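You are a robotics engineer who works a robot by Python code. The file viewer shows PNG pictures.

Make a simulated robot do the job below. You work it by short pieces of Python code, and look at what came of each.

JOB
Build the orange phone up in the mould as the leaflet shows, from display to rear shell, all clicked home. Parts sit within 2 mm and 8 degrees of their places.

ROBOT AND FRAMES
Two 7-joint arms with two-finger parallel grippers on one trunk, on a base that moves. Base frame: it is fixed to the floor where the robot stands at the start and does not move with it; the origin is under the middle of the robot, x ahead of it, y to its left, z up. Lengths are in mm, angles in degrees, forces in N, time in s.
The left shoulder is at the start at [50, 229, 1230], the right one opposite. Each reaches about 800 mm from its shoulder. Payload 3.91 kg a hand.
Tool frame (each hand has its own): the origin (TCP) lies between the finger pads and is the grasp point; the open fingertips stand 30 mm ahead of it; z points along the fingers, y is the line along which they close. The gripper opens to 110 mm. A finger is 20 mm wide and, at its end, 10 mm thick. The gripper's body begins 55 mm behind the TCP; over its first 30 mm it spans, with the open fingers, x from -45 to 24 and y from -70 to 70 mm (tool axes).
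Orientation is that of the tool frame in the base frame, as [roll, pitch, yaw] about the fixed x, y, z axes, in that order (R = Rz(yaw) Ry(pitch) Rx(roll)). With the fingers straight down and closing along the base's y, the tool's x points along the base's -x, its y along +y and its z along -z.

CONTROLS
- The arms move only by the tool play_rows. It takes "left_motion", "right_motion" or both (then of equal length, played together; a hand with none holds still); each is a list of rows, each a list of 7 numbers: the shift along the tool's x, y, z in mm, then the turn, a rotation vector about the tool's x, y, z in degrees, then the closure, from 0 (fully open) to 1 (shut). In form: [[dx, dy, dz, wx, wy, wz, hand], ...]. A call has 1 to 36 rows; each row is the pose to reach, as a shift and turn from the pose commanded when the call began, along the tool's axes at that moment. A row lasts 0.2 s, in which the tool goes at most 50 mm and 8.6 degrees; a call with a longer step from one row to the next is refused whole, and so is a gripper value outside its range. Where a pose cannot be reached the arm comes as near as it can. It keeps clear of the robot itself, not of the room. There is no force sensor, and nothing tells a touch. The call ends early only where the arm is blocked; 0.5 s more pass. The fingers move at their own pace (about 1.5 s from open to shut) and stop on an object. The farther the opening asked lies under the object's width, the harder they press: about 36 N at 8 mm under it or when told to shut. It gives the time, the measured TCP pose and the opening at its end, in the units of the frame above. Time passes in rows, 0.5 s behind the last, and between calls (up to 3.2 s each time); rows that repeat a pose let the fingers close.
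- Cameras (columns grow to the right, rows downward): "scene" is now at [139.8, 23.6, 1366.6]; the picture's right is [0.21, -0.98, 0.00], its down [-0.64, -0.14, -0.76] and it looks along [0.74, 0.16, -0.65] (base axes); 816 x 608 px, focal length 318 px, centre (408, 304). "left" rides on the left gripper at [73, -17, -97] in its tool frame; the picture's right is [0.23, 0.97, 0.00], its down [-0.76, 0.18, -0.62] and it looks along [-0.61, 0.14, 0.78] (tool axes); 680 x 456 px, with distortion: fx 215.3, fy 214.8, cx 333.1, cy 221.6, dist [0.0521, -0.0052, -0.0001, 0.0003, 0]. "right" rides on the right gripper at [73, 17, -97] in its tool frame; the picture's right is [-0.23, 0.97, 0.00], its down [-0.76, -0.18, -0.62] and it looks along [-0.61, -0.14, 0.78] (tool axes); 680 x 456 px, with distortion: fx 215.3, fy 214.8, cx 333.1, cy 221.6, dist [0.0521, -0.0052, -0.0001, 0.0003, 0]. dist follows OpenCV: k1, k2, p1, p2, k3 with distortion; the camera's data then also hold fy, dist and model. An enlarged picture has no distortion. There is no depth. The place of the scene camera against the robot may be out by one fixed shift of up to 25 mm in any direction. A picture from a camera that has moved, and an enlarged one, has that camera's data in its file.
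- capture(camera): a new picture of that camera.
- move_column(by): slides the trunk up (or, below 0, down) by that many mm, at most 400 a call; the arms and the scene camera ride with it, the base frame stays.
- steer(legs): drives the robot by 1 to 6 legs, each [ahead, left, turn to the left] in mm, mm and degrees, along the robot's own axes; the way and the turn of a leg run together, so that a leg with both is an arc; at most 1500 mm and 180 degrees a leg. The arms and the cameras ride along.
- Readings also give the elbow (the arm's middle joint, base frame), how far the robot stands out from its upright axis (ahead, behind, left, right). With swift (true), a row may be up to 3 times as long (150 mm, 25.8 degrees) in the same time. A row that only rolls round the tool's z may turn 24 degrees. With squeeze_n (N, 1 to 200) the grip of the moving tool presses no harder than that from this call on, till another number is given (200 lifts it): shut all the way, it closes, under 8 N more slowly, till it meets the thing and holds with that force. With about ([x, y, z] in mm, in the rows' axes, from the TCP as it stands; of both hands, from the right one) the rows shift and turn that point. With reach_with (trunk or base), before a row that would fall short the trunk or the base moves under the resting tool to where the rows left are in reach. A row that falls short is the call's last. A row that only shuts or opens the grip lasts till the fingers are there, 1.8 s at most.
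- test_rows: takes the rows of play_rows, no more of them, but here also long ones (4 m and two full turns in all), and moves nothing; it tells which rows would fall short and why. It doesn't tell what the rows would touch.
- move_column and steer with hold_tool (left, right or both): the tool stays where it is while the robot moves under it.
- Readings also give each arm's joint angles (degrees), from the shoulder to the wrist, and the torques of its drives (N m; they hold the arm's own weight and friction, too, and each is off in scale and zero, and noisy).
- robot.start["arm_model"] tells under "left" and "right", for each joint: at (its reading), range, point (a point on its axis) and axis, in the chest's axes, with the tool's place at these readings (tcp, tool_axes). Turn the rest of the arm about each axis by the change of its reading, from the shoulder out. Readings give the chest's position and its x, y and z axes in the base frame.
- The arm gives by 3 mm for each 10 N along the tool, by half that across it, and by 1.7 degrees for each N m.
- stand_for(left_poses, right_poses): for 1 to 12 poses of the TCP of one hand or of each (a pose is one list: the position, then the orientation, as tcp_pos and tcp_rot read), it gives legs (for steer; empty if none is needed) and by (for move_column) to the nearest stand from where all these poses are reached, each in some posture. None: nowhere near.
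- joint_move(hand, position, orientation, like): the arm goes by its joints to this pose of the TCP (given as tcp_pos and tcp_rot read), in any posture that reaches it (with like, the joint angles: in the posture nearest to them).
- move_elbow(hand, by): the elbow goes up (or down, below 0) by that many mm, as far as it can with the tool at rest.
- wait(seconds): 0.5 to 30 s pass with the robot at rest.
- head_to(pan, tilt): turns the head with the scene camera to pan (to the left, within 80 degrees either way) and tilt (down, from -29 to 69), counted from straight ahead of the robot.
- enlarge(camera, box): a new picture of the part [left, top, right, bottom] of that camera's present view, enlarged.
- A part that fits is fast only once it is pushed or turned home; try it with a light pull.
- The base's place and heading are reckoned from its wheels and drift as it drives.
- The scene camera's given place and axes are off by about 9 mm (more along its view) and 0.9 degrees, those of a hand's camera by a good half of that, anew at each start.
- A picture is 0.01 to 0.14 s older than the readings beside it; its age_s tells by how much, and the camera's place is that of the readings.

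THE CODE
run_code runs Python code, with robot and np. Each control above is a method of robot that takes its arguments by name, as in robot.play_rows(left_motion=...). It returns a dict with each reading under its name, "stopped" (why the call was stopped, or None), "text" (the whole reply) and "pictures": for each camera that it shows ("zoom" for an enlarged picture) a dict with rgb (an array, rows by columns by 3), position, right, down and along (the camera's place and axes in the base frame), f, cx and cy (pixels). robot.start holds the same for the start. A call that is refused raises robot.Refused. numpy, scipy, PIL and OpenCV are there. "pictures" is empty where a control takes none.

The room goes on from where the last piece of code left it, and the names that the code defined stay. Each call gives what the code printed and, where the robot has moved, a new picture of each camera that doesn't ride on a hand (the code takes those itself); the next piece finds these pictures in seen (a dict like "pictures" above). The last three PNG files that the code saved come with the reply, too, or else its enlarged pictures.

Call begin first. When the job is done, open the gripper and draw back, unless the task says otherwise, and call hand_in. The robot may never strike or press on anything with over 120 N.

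Request:
begin()

```text
The code runs in /workdir/runs/start0.
time: 0.0
left_tcp_pos: [362.2, 204.9, 1156.8]
left_tcp_rot: [180.0, 0.0, -179.9]
left_grip_width: 110.0
left_joint angles: [123.7, 54.2, -105.4, 121.3, 112.8, -90.7, 64.7]
left_joint torques: [9.72, -2.29, 5.16, -1.71, 0.06, -0.02, 0.11]
left_elbow: [217.0, 465.9, 1331.3]
right_tcp_pos: [409.5, -76.6, 1185.5]
right_tcp_rot: [-179.9, 0.0, -180.0]
right_grip_width: 109.7
right_joint angles: [99.4, 26.8, -74.6, 101.7, -77.3, 107.3, -102.1]
right_joint torques: [12.25, -0.26, 6.81, -0.4, 0.01, -0.09, -0.12]
right_elbow: [330.5, -352.2, 1282.7]
trunk travel left (down, up): [-450.0, 53.0]
robot x, y, heading: [0.3, 2.5, -0.0]
stands out: [454.0, 295.0, 533.0, 415.0]
chest position: [0.8, -1.2, 1230.1]
chest axes: [[1.0, 0.0, 0.0], [0.0, 1.0, 0.0], [0.0, 0.0, 1.0]]
head pan, tilt: [12.0, 40.9]
at 0 s; pictures: scene
```

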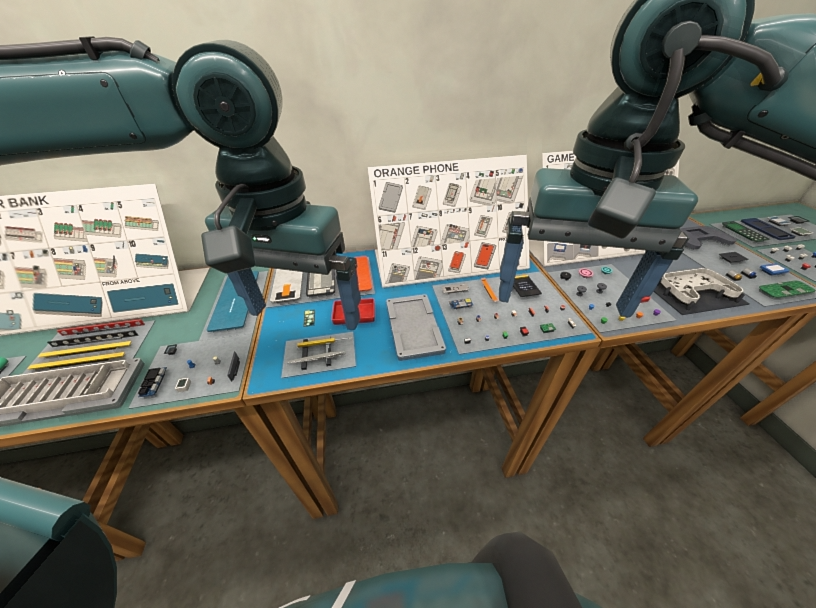

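```python
import json
print({k:v for k,v in robot.start.items() if k not in ('pictures','text')})
from PIL import Image
def save(p,name):
    Image.fromarray(np.asarray(p['rgb']).astype(np.uint8)).save(name)
r=robot.enlarge(camera='scene',box=[360,145,540,295]); save(r['pictures']['zoom'],'a.png')
print({k:v for k,v in r['pictures']['zoom'].items() if k!='rgb'}, r['pictures']['zoom']['rgb'].shape)
r=robot.enlarge(camera='scene',box=[240,240,440,410]); save(r['pictures']['zoom'],'b.png')
r=robot.enlarge(camera='scene',box=[420,240,610,380]); save(r['pictures']['zoom'],'c.png')
```

```text
{'stopped': None, 'time': 0.0, 'left_tcp_pos': [362.2, 204.9, 1156.8], 'left_tcp_rot': [180.0, 0.0, -179.9], 'left_grip_width': 110.0, 'left_joint angles': [123.7, 54.2, -105.4, 121.3, 112.8, -90.7, 64.7], 'left_joint torques': [9.72, -2.29, 5.16, -1.71, 0.06, -0.02, 0.11], 'left_elbow': [217.0, 465.9, 1331.3], 'right_tcp_pos': [409.5, -76.6, 1185.5], 'right_tcp_rot': [-179.9, 0.0, -180.0], 'right_grip_width': 109.7, 'right_joint angles': [99.4, 26.8, -74.6, 101.7, -77.3, 107.3, -102.1], 'right_joint torques': [12.25, -0.26, 6.81, -0.4, 0.01, -0.09, -0.12], 'right_elbow': [330.5, -352.2, 1282.7], 'trunk travel left (down, up)': [-450.0, 53.0], 'robot x, y, heading': [0.3, 2.5, -0.0], 'stands out': [454.0, 295.0, 533.0, 415.0], 'chest position': [0.8, -1.2, 1230.1], 'chest axes': [[1.0, 0.0, 0.0], [0.0, 1.0, 0.0], [0.0, 0.0, 1.0]], 'head pan, tilt': [12.0, 40.9], 'arm_model': {'left': {'at': [123.67, 54.23, -105.42, 121.33, 112.79, -90.71, 64.67], 'range': [[-66.0, 170.0], [-23.0, 147.0], [-147.0, 147.0], [2.0, 144.0], [-164.0, 164.0], [-115.0, 115.0], [-172.0, 172.0]], 'point': [[50.0, 164.6, 0.0], [50.0, 229.0, 0.0], [95.2, 304.5, 30.1], [216.8, 469.2, 104.7], [274.6, 390.5, 113.7], [362.1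, 206.3, 116.3], [362.1, 206.3, 61.3]], 'axis': [[0.0, -1.0, 0.0], [-0.5545, 0.0, 0.8322], [-0.4865, -0.8113, -0.3241], [0.3549, 0.1555, -0.9219], [-0.429, 0.9032, -0.0128], [-0.9033, -0.429, 0.0001], [-0.0001, 0.0004, 1.0]], 'slides': [False, False, False, False, False, False, False], 'tcp': [362.1, 206.2, -73.7], 'tool_axes': [[-1.0, -0.0014, -0.0001], [-0.0014, 1.0, -0.0004], [0.0001, -0.0004, -1.0]]}, 'right': {'at': [99.39, 26.84, -74.55, 101.68, -77.29, 107.3, -102.07], 'range': [[-66.0, 170.0], [-23.0, 147.0], [-147.0, 147.0], [2.0, 144.0], [-164.0, 164.0], [-115.0, 115.0], [-172.0, 172.0]], 'point': [[50.0, -164.6, 0.0], [50.0, -229.0, 0.0], [131.9, -271.0, 13.5], [330.6, -351.8, 51.8], [368.6, -267.5, 84.6], [409.3, -77.0, 145.2], [409.3, -77.0, 90.2]], 'axis': [[0.0, -1.0, 0.0], [0.1632, 0.0, -0.9866], [0.8803, -0.4515, 0.1456], [-0.2759, -0.2377, 0.9313], [0.1997, 0.9336, 0.2974], [-0.9779, 0.2092, -0.0001], [0.0001, 0.0, -1.0]], 'slides': [False, False, False, False, False, False, False], 'tcp': [409.3, -77.0, -44.8], 'tool_axes': [[-1.0, 0.0001, -0.0001], [0.0001, 1.0, 0.0], [0.0001, 0.0, -1.0]]}}}
{'position': array([ 139.8,   23.6, 1366.6]), 'right': array([ 0.2084, -0.978 ,  0.    ]), 'down': array([-0.6402, -0.1364, -0.756 ]), 'along': array([ 0.7394,  0.1575, -0.6546]), 'f': 1291.1, 'cx': 237.8, 'cy': 644.5, 'age_s': 0.08} (608, 816, 3)
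at 0 s; pictures: a.png, b.png, c.png
```

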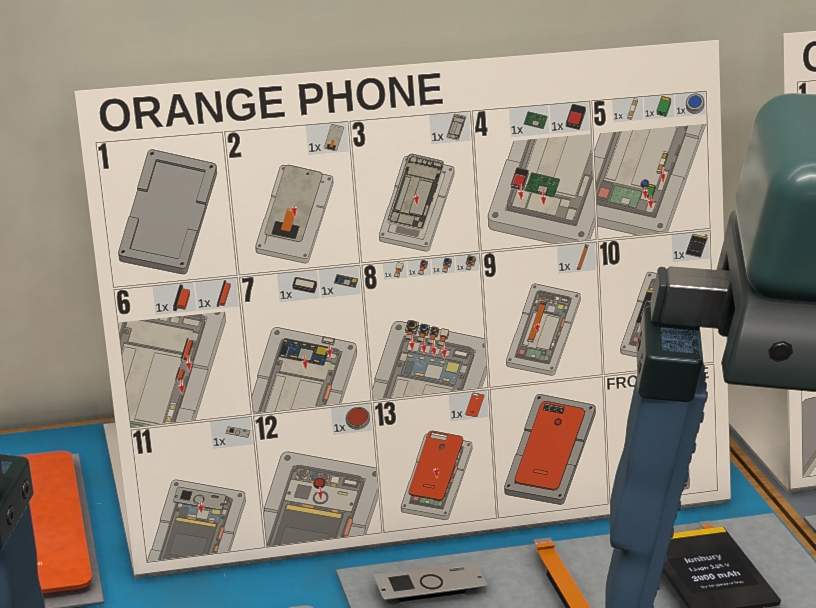

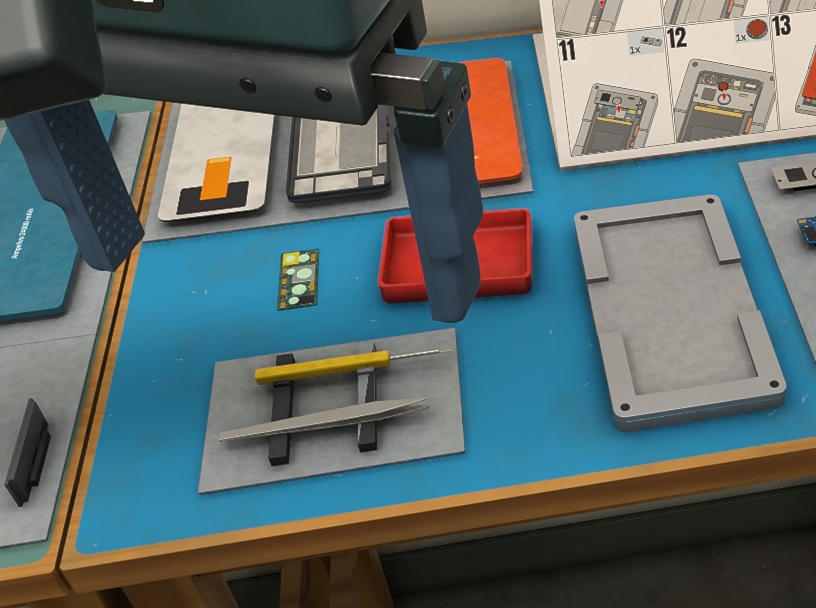

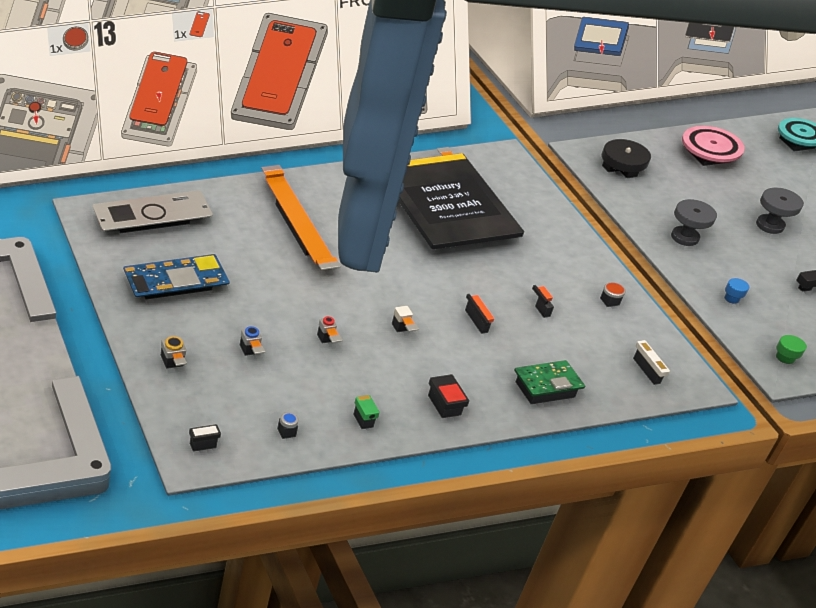

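```python
for c in ['left','right']:
    r=robot.capture(camera=c); p=r['pictures'][c]; save(p,c+'.png')
    print({k:v for k,v in p.items() if k!='rgb'})
print(r['text'])
```

```text
{'position': array([ 289.3,  187.5, 1253.1]), 'right': array([-0.2276,  0.9737,  0.001 ]), 'down': array([0.7616, 0.1773, 0.6234]), 'along': array([ 0.6069,  0.1426, -0.782 ]), 'f': 215.3, 'cx': 333.1, 'cy': 221.6, 'fy': 214.8, 'dist': array([ 0.0521, -0.0052, -0.0001,  0.0003,  0.    ]), 'model': 'radial', 'age_s': 0.084}
{'position': array([ 337.1,  -59.8, 1282.7]), 'right': array([0.2267, 0.9739, 0.0012]), 'down': array([ 0.7616, -0.178 ,  0.6231]), 'along': array([ 0.6071, -0.1404, -0.7822]), 'f': 215.3, 'cx': 333.1, 'cy': 221.6, 'fy': 214.8, 'dist': array([ 0.0521, -0.0052, -0.0001,  0.0003,  0.    ]), 'model': 'radial', 'age_s': 0.102}
taken
at 0 s; pictures: left.png, right.png
```

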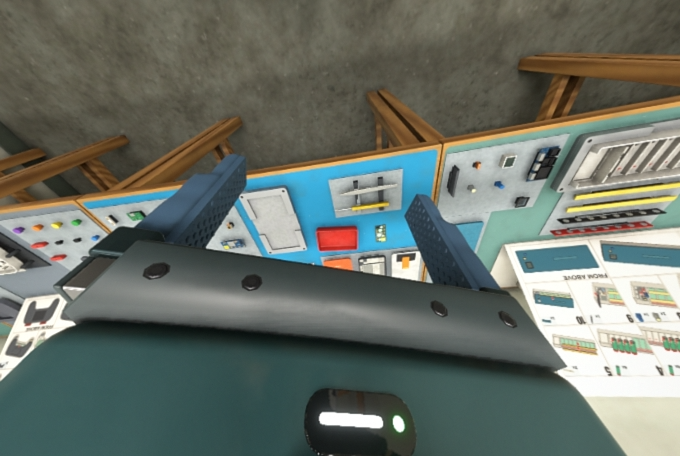

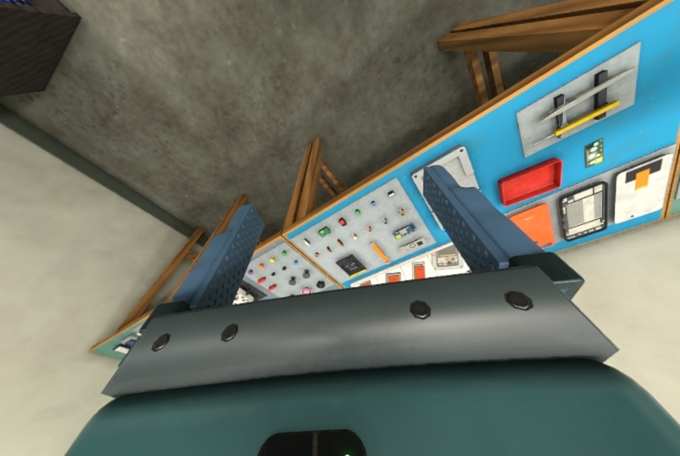

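```python
import cv2
from scipy.spatial.transform import Rotation as Rot
np.set_printoptions(precision=2,suppress=True,linewidth=150)
def camR(p): return np.stack([p['right'],p['down'],p['along']],1).astype(float)
def ray(p,u,v):
    fy=p.get('fy',p['f'])
    if p.get('dist') is not None:
        K=np.array([[p['f'],0,p['cx']],[0,fy,p['cy']],[0,0,1.]])
        x,y=cv2.undistortPoints(np.array([[[u,v]]],float),K,np.array(p['dist'],float))[0,0]
    else: x,y=(u-p['cx'])/p['f'],(v-p['cy'])/fy
    d=camR(p)@np.array([x,y,1.]); return np.array(p['position'],float),d/np.linalg.norm(d)
def hit(p,u,v,z):
    o,d=ray(p,u,v); return o+d*(z-o[2])/d[2]
def proj(p,X):
    X=np.atleast_2d(np.array(X,float)); c=(X-p['position'])@camR(p)
    x,y=c[:,0]/c[:,2],c[:,1]/c[:,2]
    if p.get('dist') is not None:
        k1,k2,p1,p2,k3=p['dist']; r2=x*x+y*y; g=1+k1*r2+k2*r2*r2+k3*r2**3
        x,y=x*g+2*p1*x*y+p2*(r2+2*x*x), y*g+p1*(r2+2*y*y)+2*p2*x*y
    return np.stack([p['f']*x+p['cx'],p.get('fy',p['f'])*y+p['cy']],1)
def tri(obs):
    A=np.zeros((3,3));b=np.zeros(3);rs=[]
    for p,u,v in obs:
        o,d=ray(p,u,v);M=np.eye(3)-np.outer(d,d);A+=M;b+=M@o;rs.append((o,M))
    X=np.linalg.solve(A,b); return X,[float(np.linalg.norm(M@(X-o))) for o,M in rs]
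def cap(c,name=None):
    p=robot.capture(camera=c)['pictures'][c]
    if name: save(p,name)
    return p
def zoom(c,box,name=None):
    p=robot.enlarge(camera=c,box=[int(round(b)) for b in box])['pictures']['zoom']
    if name: save(p,name)
    return p
S0=robot.start['pictures']['scene']; L0=cap('left'); R0=cap('right')
Zb=zoom('scene',[240,240,440,410])
ZL=zoom('left',[225,160,345,270],'a.png'); ZR=zoom('right',[400,130,520,240],'b.png')
print(tri([(S0,399,353),(L0,283,190)]))
```

```text
(array([544.59, 134.03, 861.98]), [9.323636412491737, 9.323636412491613])
at 0 s; pictures: a.png, b.png
```

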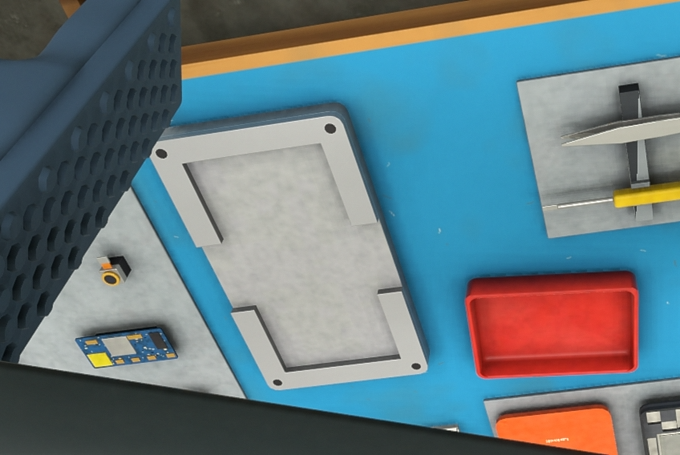

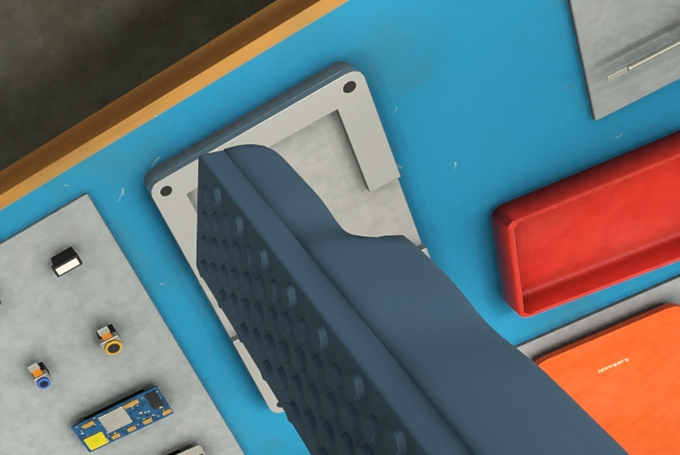

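```python
print(tri([(ZL,330,128.5),(ZR,349,87)]), tri([(ZL,330,128.5),(ZR,349,87),(Zb,625,407)]))
print(tri([(ZL,161.5,153.5),(ZR,166,191)]), tri([(ZL,161.5,153.5),(ZR,166,191),(Zb,774,383)]))
z=870
for uv in [(330,128.5),(161.5,153.5),(277.5,382.5),(415.5,366)]: print(hit(ZL,*uv,z))
for n,uv in dict(fl=(246,400),fr=(598,342),br=(530,255),bl=(272,275),leafL=(386,285),leafR=(528,268),disp=(287,290),frame=(320,285),shell=(360,280),tray=(470,325),p1=(467,341),p2=(572,323),batt=(527,286)).items(): print(n,hit(S0,*uv,860))
```

```text
(array([537.56, 140.79, 871.1 ]), [5.222934275549209, 5.22293427554921]) (array([537.45, 134.48, 875.82]), [9.51042036777204, 5.963807299489387, 11.288636402045046])
(array([572.66,  58.8 , 870.07]), [5.577233834733104, 5.577233834733061]) (array([573.27,  54.12, 873.61]), [9.04329053465792, 5.83484243741184, 9.960410418323296])
[532.17 140.04 870.  ]
[565.96  58.78 870.  ]
[721.48 124.13 870.  ]
[687.72 205.23 870.  ]
fl [392.64 375.98 860.  ]
fr [ 675.34 -277.17  860.  ]
br [1003.49 -160.99  860.  ]
bl [752.72 531.72 860.  ]
leafL [774.15 217.42 860.  ]
leafR [ 932.24 -150.47  860.  ]
disp [701.02 459.82 860.  ]
frame [738.25 385.87 860.  ]
shell [780.84 290.76 860.  ]
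tray [670.36  -6.51 860.  ]
p1 [619.93  -3.36 860.  ]
p2 [ 725.19 -232.87  860.  ]
batt [ 846.41 -142.15  860.  ]
at 0 s; pictures: none, as the robot has not moved
```

```python
r=robot.steer(legs=[[0,0,23],[0,-135,0],[130,0,0]]); print(r['text'])
r=robot.head_to(pan=0,tilt=42); print(r['text'])
```

```text
time: 4.4
left_tcp_pos: [421.9, 257.3, 1156.4]
left_tcp_rot: [179.9, -0.1, -157.0]
left_grip_width: 110.0
left_joint angles: [123.7, 54.2, -105.4, 121.3, 112.8, -90.7, 64.7]
left_joint torques: [9.82, -1.94, 5.2, -1.73, 0.04, -0.02, 0.11]
left_elbow: [187.3, 444.4, 1334.9]
right_tcp_pos: [577.3, 15.9, 1184.6]
right_tcp_rot: [180.0, 0.0, -157.0]
right_grip_width: 109.7
right_joint angles: [99.4, 26.8, -74.6, 101.7, -77.3, 107.3, -102.1]
right_joint torques: [12.97, 0.01, 6.55, -0.72, 0.05, -0.2, -0.13]
right_elbow: [608.2, -267.5, 1282.6]
trunk travel left (down, up): [-450.0, 53.0]
robot x, y, heading: [168.2, -75.2, 22.9]
stands out: [454.0, 295.0, 533.0, 415.0]
chest position: [171.1, -74.3, 1230.1]
chest axes: [[0.9203, 0.3912, 0.0005], [-0.3912, 0.9203, 0.0], [-0.0004, -0.0002, 1.0]]
head pan, tilt: [12.0, 40.9]
time: 5.5
left_tcp_pos: [423.8, 256.0, 1155.1]
left_tcp_rot: [179.9, -0.1, -157.0]
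left_grip_width: 110.0
left_joint angles: [123.7, 54.2, -105.4, 121.3, 112.8, -90.7, 64.7]
left_joint torques: [9.73, -2.36, 5.18, -1.74, 0.07, -0.02, 0.11]
left_elbow: [187.2, 440.4, 1333.6]
right_tcp_pos: [576.5, 16.4, 1185.3]
right_tcp_rot: [180.0, 0.0, -157.0]
right_grip_width: 109.7
right_joint angles: [99.4, 26.8, -74.6, 101.7, -77.3, 107.3, -102.1]
right_joint torques: [12.69, -0.66, 6.91, -0.72, 0.01, -0.2, -0.12]
right_elbow: [611.9, -267.6, 1283.6]
trunk travel left (down, up): [-450.0, 53.0]
robot x, y, heading: [168.5, -75.0, 22.9]
stands out: [454.0, 295.0, 533.0, 415.0]
chest position: [170.2, -72.4, 1229.5]
chest axes: [[0.9203, 0.3912, 0.0], [-0.3912, 0.9203, 0.0], [0.0, 0.0, 1.0]]
head pan, tilt: [0.0, 42.1]
at 6 s; pictures: scene
```

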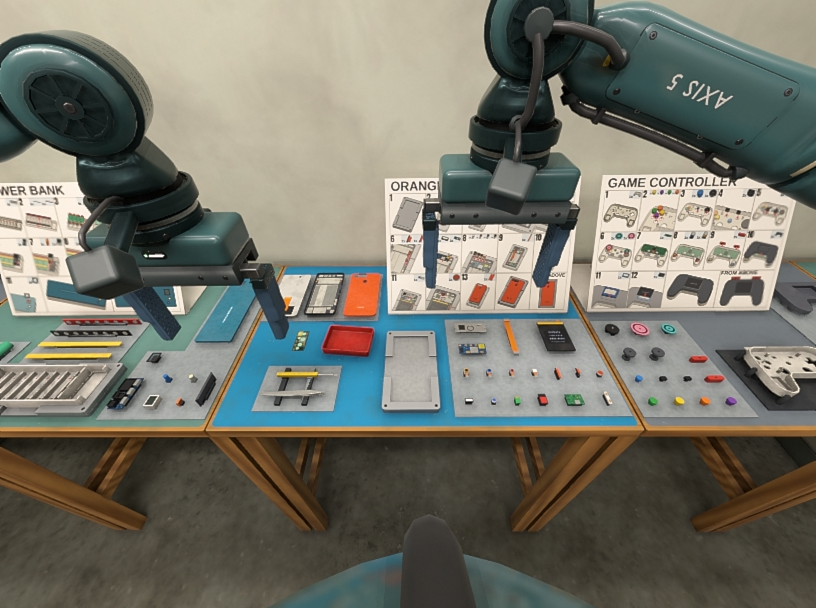

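```python
TH=23.0; RT=Rot.from_euler('z',TH,degrees=True).as_matrix(); OT=np.array([170.,-73.,0])
def toT(X): return RT.T@(np.array(X,float)-OT)
def frT(X): return RT@np.array(X,float)+OT
def picT(p):
    q=dict(p); q['position']=toT(p['position'])
    for k in ('right','down','along'): q[k]=RT.T@np.array(p[k],float)
    return q
last=r
def meas(h,r=None):
    r=r or last
    return toT(r[h+'_tcp_pos']), RT.T@Rot.from_euler('xyz',r[h+'_tcp_rot'],degrees=True).as_matrix()
RD=np.diag([-1.,1,-1])
def ori(yaw=0,tilt=0,roll=0):
    # yaw about up; tilt>0: fingers point forward (about hand's closing axis); roll about the hand's x
    return Rot.from_euler('z',yaw,degrees=True).as_matrix()@Rot.from_euler('y',-tilt,degrees=True).as_matrix()@Rot.from_euler('x',roll,degrees=True).as_matrix()@RD
cmd={}; grip={'left':0.,'right':0.}
for h in ('left','right'):
    cmd[h]=[meas(h)[0],ori(0)]
    print(h,meas(h))
def mkrows(h,wps,step=40.,astep=7.5):
    p0,R0=cmd[h]; p,R=p0,R0; rows=[]; g=grip[h]
    for w in wps:
        pt=np.array(w[0],float) if w[0] is not None else p
        Rt=w[1] if len(w)>1 and w[1] is not None else R
        gt=w[2] if len(w)>2 and w[2] is not None else g
        st=w[3] if len(w)>3 and w[3] is not None else step
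        rv=Rot.from_matrix(R.T@Rt).as_rotvec()
        n=max(1,int(np.ceil(np.linalg.norm(pt-p)/st-1e-6)),int(np.ceil(np.degrees(np.linalg.norm(rv))/astep-1e-6)))
        for i in range(1,n+1):
            rows.append((p+(pt-p)*i/n,R@Rot.from_rotvec(rv*i/n).as_matrix(),gt))
        p,R,g=pt,Rt,gt
    return rows
def rel(h,rows):
    p0,R0=cmd[h]
    return [[float(x) for x in list(R0.T@(p-p0))+list(np.degrees(Rot.from_matrix(R0.T@R).as_rotvec()))+[g]] for p,R,g in rows]
def go(h,*wps,step=40.,astep=7.5,quiet=False,**kw):
    global last
    rows=mkrows(h,wps,step,astep)
    while rows:
        ch,rows=rows[:36],rows[36:]
        last=robot.play_rows(**{h+'_motion':rel(h,ch)},**kw)
        cmd[h]=[ch[-1][0],ch[-1][1]]; grip[h]=ch[-1][2]
        if last['stopped']:
            print('STOPPED',last['stopped'],last['text']); break
    if not quiet: status(h)
    return last
def status(h):
    p,R=meas(h)
    print(h,'cmd',cmd[h][0],'meas-cmd',p-cmd[h][0],'rot',np.degrees(Rot.from_matrix(R@cmd[h][1].T).as_rotvec()),'w',last[h+'_grip_width'],'t',last['time'])
def test(h,*wps):
    rows=mkrows(h,wps,1e4,170); return robot.test_rows(**{h+'_motion':rel(h,rows)})['text']
def cap(c,name=None):
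    p=picT(robot.capture(camera=c)['pictures'][c])
    if c!='scene': p['cmd']=[cmd[c][0].copy(),cmd[c][1].copy()]; p['hand']=c
    if name: save(p,name)
    return p
def zoom(c,box,name=None,flip=False):
    p=picT(robot.enlarge(camera=c,box=[int(round(b)) for b in box])['pictures']['zoom'])
    if c!='scene': p['cmd']=[cmd[c][0].copy(),cmd[c][1].copy()]; p['hand']=c
    if name: Image.fromarray(np.ascontiguousarray(p['rgb'][::-1,::-1]) if flip else p['rgb']).save(name)
    return p
go('right',([400,-330,1150],ori(0)))
go('left',([360,300,1150],ori(0)))
S=cap('scene')
z1=zoom('scene',[380,172,500,262],'a.png');z2=zoom('scene',[470,172,590,262],'b.png');z3=zoom('scene',[380,170,590,322],'c.png')
```

```text
left (array([ 362.17,  203.68, 1155.1 ]), array([[-1.,  0., -0.],
       [ 0.,  1.,  0.],
       [ 0.,  0., -1.]]))
right (array([ 409.12,  -76.54, 1185.3 ]), array([[-1.,  0.,  0.],
       [-0.,  1.,  0.],
       [ 0.,  0., -1.]]))
right cmd [ 400. -330. 1150.] meas-cmd [ 1.32 -1.13  0.3 ] rot [0.2 0.  0.1] w 109.7 t 7.4
left cmd [ 360.  300. 1150.] meas-cmd [0.13 1.99 1.4 ] rot [-0.   0.1 -0. ] w 110.0 t 8.5
at 9 s; pictures: scene, a.png, b.png, c.png
```

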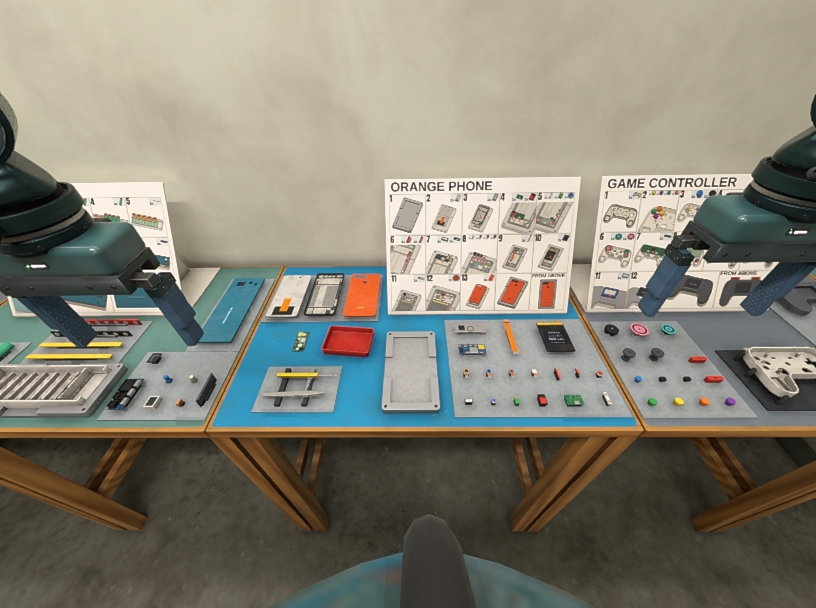

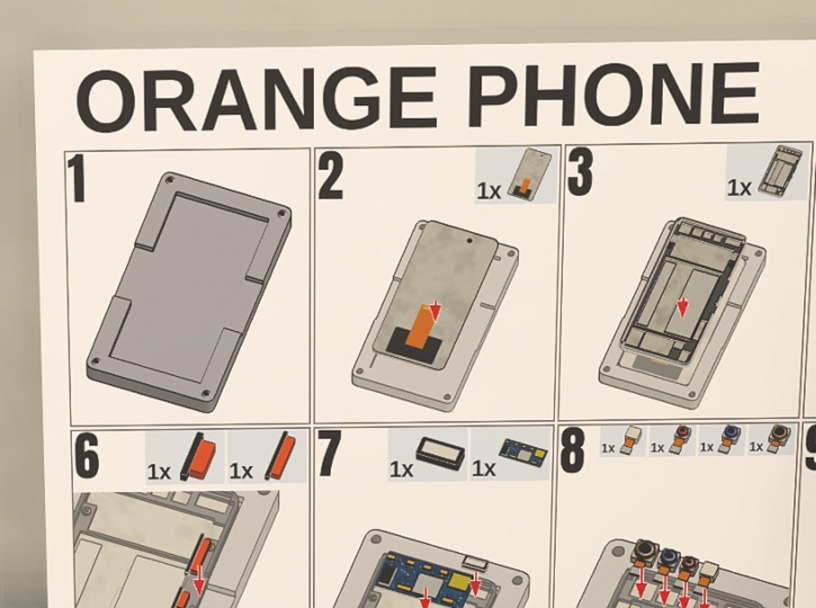

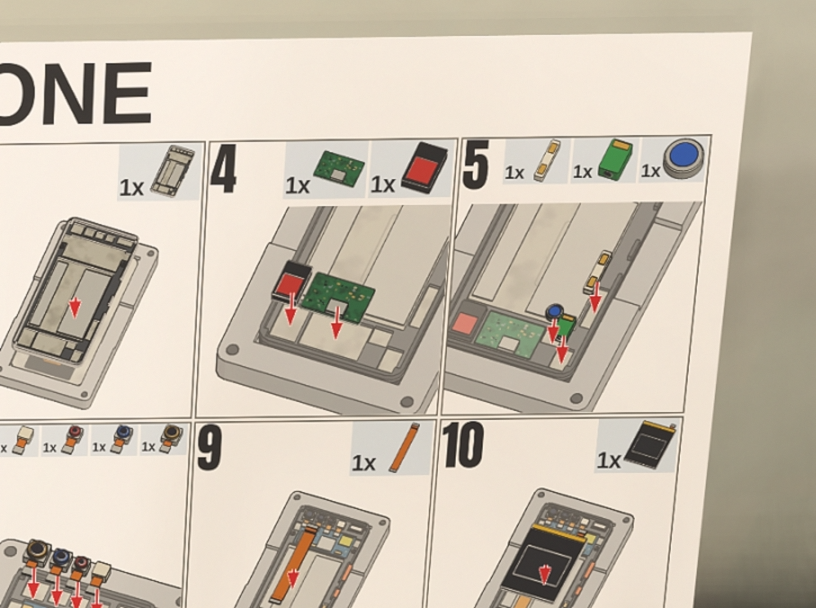

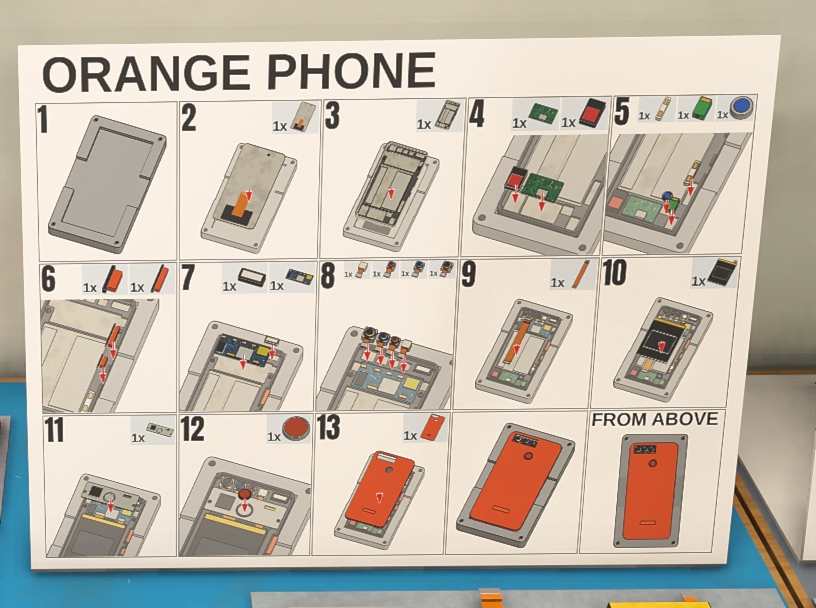

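```python
print(S['position'],S['along'])
for n,uv in dict(fl=(208,431),fr=(642,429),bl=(283,267),leafL=(392,316),leafR=(568,314),disp=(287,296),frame=(325,295),shell=(363,295),mould=(411,370),trayFL=(455,416),trayFR=(632,415),trayBL=(444,320),batt=(556,336),red=(349,342)).items(): print(n,hit(S,*uv,860))
o,d=ray(S,385,179); 
for x in (640,660,680,700,720): print(o+d*(x-o[0])/d[0])
o,d=ray(S,581,177); 
for x in (640,660,680,700,720): print(o+d*(x-o[0])/d[0])
```

```text
[ 141.54   -1.31 1366.  ] [ 0.74  0.   -0.67]
fl [390.15 327.69 860.  ]
fr [ 393.37 -387.67  860.  ]
bl [851.8  338.74 860.  ]
leafL [660.82  35.18 860.  ]
leafR [ 667.21 -367.55  860.  ]
disp [730.75 293.75 860.  ]
frame [734.46 201.83 860.  ]
shell [734.42 108.86 860.  ]
mould [511.75  -6.98 860.  ]
trayFL [416.52 -81.35 860.  ]
trayFR [ 418.27 -384.15  860.  ]
trayBL [647.91 -82.02 860.  ]
batt [ 599.61 -316.76  860.  ]
red [582.92 122.3  860.  ]
[ 640.     34.5  1177.95]
[ 660.     35.94 1170.41]
[ 680.     37.38 1162.86]
[ 700.     38.81 1155.32]
[ 720.     40.25 1147.77]
[ 640.   -269.57 1180.93]
[ 660.   -280.34 1173.51]
[ 680.   -291.1  1166.08]
[ 700.   -301.86 1158.66]
[ 720.   -312.63 1151.23]
at 9 s; pictures: none, as the robot has not moved
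```

```python
LP=np.array([663,0,860.]); LN=np.array([-0.885,0,0.466])
def hitL(p,u,v):
    o,d=ray(p,u,v); return o+d*((LP-o)@LN)/(d@LN)
pan={}
us=[[107,249,392,537,681],[109,248,387,527,665],[111,246,382,517,654]]; vs=[179,335,483]
for i in range(3):
    for j in range(5): pan[i*5+j+1]=hitL(z3,us[i][j],vs[i]); 
print(pan)
print(test('right',([630,-260,1100],ori(0,35))))
go('right',([500,-280,1150],ori(0,35)),([630,-260,1100],ori(0,35)))
p=cap('right'); Image.fromarray(np.ascontiguousarray(p['rgb'][::-1,::-1])).save('a.png')
def zat(h,X,w,name=None,flip=True,p=None):
    p=p or cap(h); u,v=proj(p,X)[0]
    H,W=p['rgb'].shape[:2]; hh=w*H/W
    u=np.clip(u,w/2,W-w/2); v=np.clip(v,hh/2,H-hh/2)
    return zoom(h,[u-w/2,v-hh/2,u+w/2,v+hh/2],name,flip=flip and h!='scene')
zat('right',pan[4],120,'b.png'); zat('right',pan[5],120,'c.png')
```

```text
{1: array([ 766.78,   -0.31, 1057.09]), 2: array([ 766.77,  -77.3 , 1057.07]), 3: array([ 766.76, -154.82, 1057.05]), 4: array([ 766.75, -233.43, 1057.03]), 5: array([ 766.73, -311.5 , 1057.01]), 6: array([727.68,  -1.37, 982.83]), 7: array([727.66, -79.06, 982.81]), 8: array([ 727.65, -156.75,  982.79]), 9: array([ 727.64, -235.  ,  982.76]), 10: array([ 727.63, -312.13,  982.74]), 11: array([688.27,  -2.5 , 907.99]), 12: array([688.26, -80.24, 907.97]), 13: array([ 688.25, -158.55,  907.95]), 14: array([ 688.24, -236.29,  907.93]), 15: array([ 688.22, -315.18,  907.91])}
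every row is in reach
right cmd [ 630. -260. 1100.] meas-cmd [ 0.42 -2.06  0.5 ] rot [-0.25 -0.1   0.23] w 109.7 t 10.9
at 11 s; pictures: scene, a.png, b.png, c.png
```

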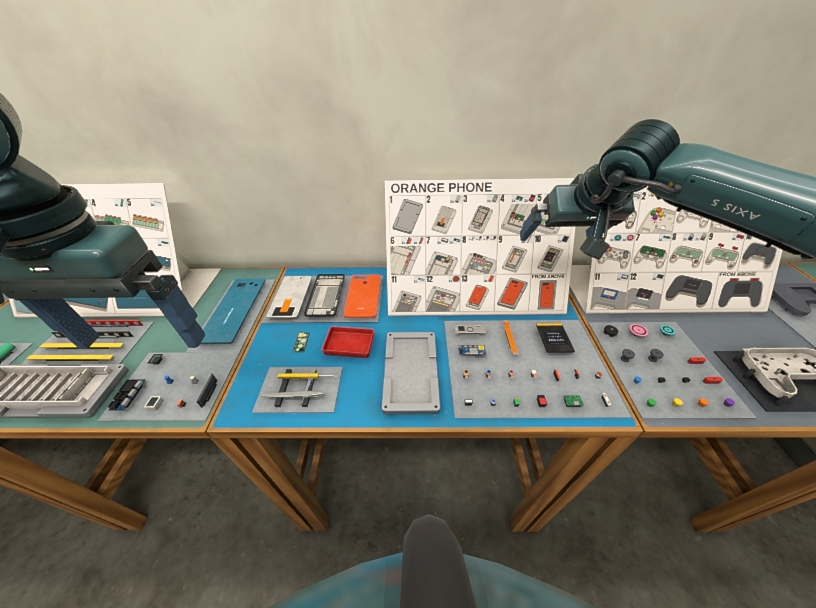

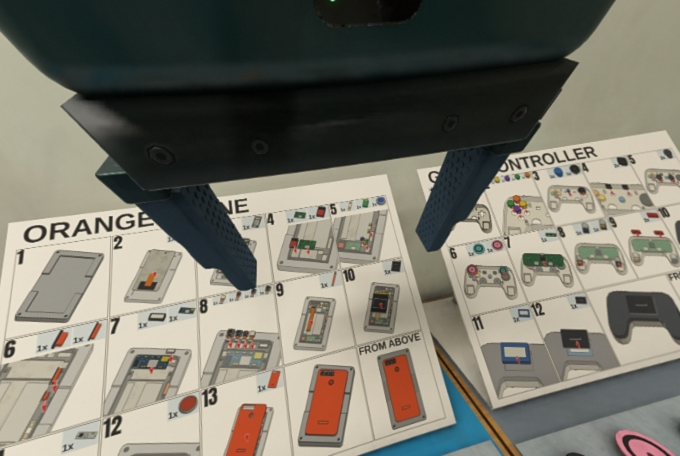

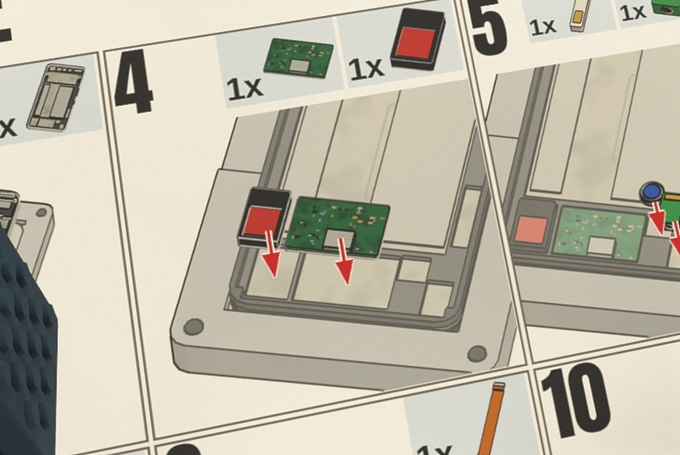

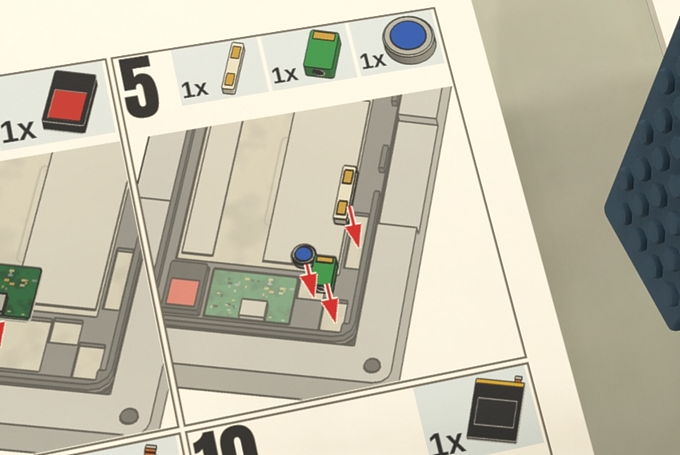

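```python
def rect(p,O,e1,e2,w,h,res):
    # O centre, e1 = image right, e2 = image down
    W,H=int(w/res),int(h/res)
    a,b=np.meshgrid((np.arange(W)-W/2)*res,(np.arange(H)-H/2)*res)
    X=np.array(O,float)+a.reshape(-1,1)*np.array(e1,float)+b.reshape(-1,1)*np.array(e2,float)
    uv=proj(p,X).astype(np.float32).reshape(H,W,2)
    return cv2.remap(np.ascontiguousarray(p['rgb']),uv[...,0],uv[...,1],cv2.INTER_CUBIC)
def sv(a,n): Image.fromarray(np.ascontiguousarray(a)).save(n)
print(tri([(p,680-1-386,456-1-175),(z3,780,35)]), hitL(z3,780,35))
PAN={}
def panel(k):
    X=pan[k]+80*LN+np.array([0,-12,0])
    go('right',(X,ori(0,35)),quiet=True)
    z=zat('right',pan[k],140)
    PAN[k]=rect(z,pan[k]+np.array([0,0,0]),[0,-1,0],[-0.466,0,-0.885],96,96,0.11)
for k in (5,4,3): panel(k)
sv(PAN[5],'a.png');sv(PAN[4],'b.png');sv(PAN[3],'c.png')
```

```text
(array([ 797.22, -352.62, 1122.74]), [0.8280885759601275, 0.8280885759600766]) [ 800.8  -355.37 1121.69]
at 14 s; pictures: scene, a.png, b.png, c.png
```

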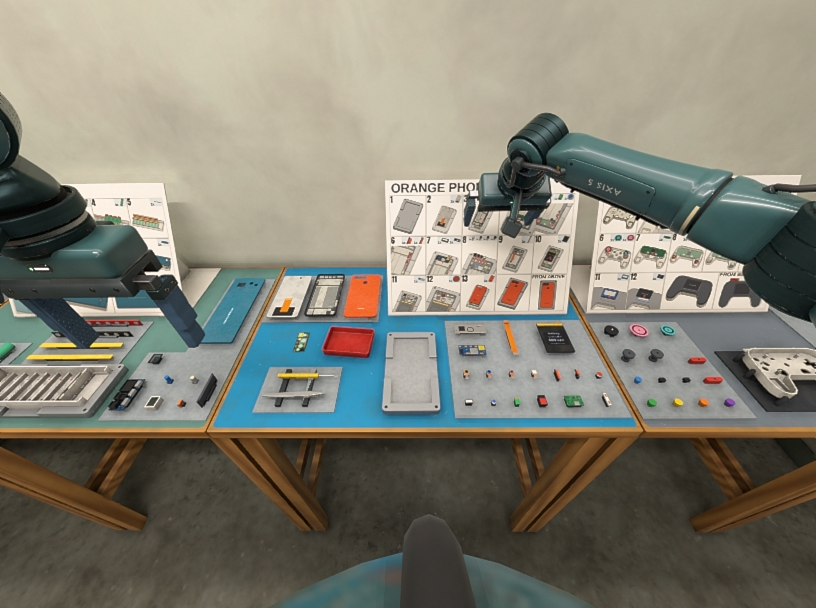

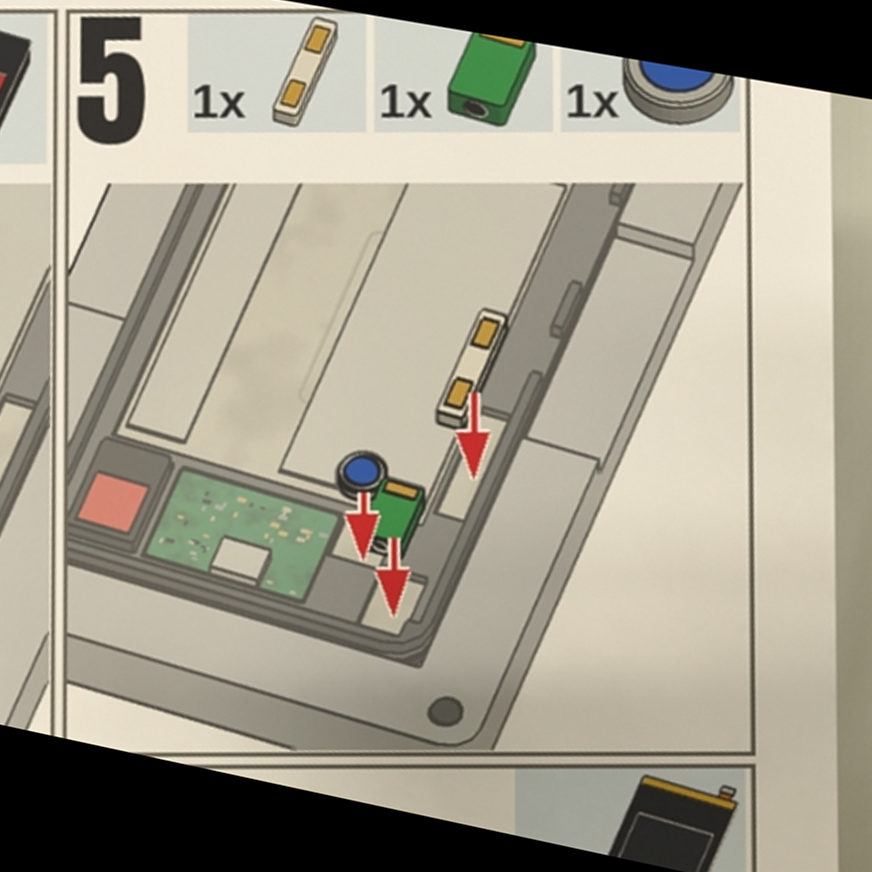

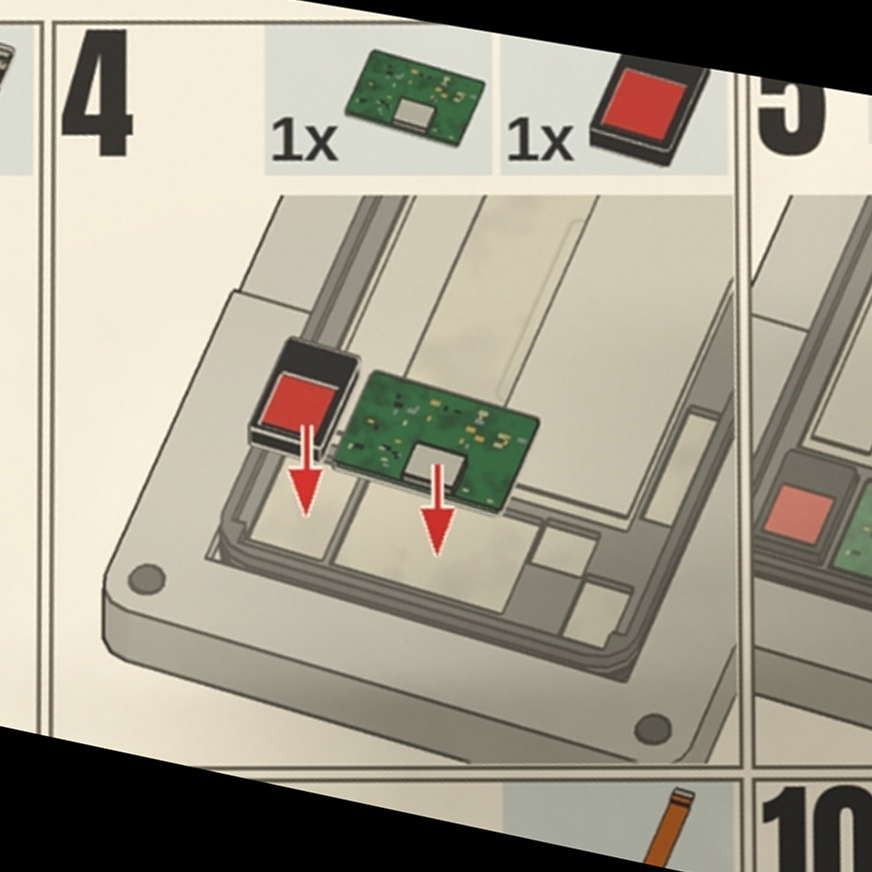

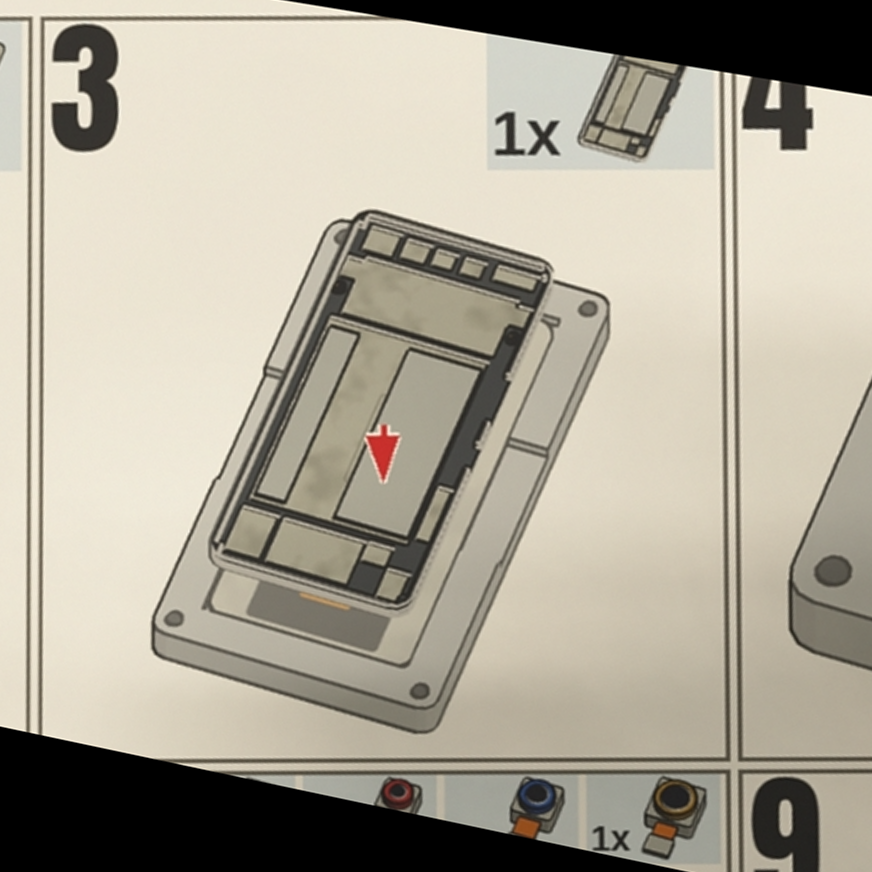

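```python
def panel(k):
    X=pan[k]+80*LN+np.array([0,-12,0])
    go('right',(X,ori(0,35)),quiet=True)
    c=pan[k]+np.array([1,4,2.])
    z=zat('right',c,160)
    PAN[k]=rect(z,c,[0,-1,0],[-0.466,0,-0.885],84,88,0.11)
for k in (2,6,7,8,9,10): panel(k)
sv(np.hstack([PAN[2],PAN[6]]),'a.png');sv(np.hstack([PAN[7],PAN[8]]),'b.png');sv(np.hstack([PAN[9],PAN[10]]),'c.png')
```

```text
at 19 s; pictures: scene, a.png, b.png, c.png
```

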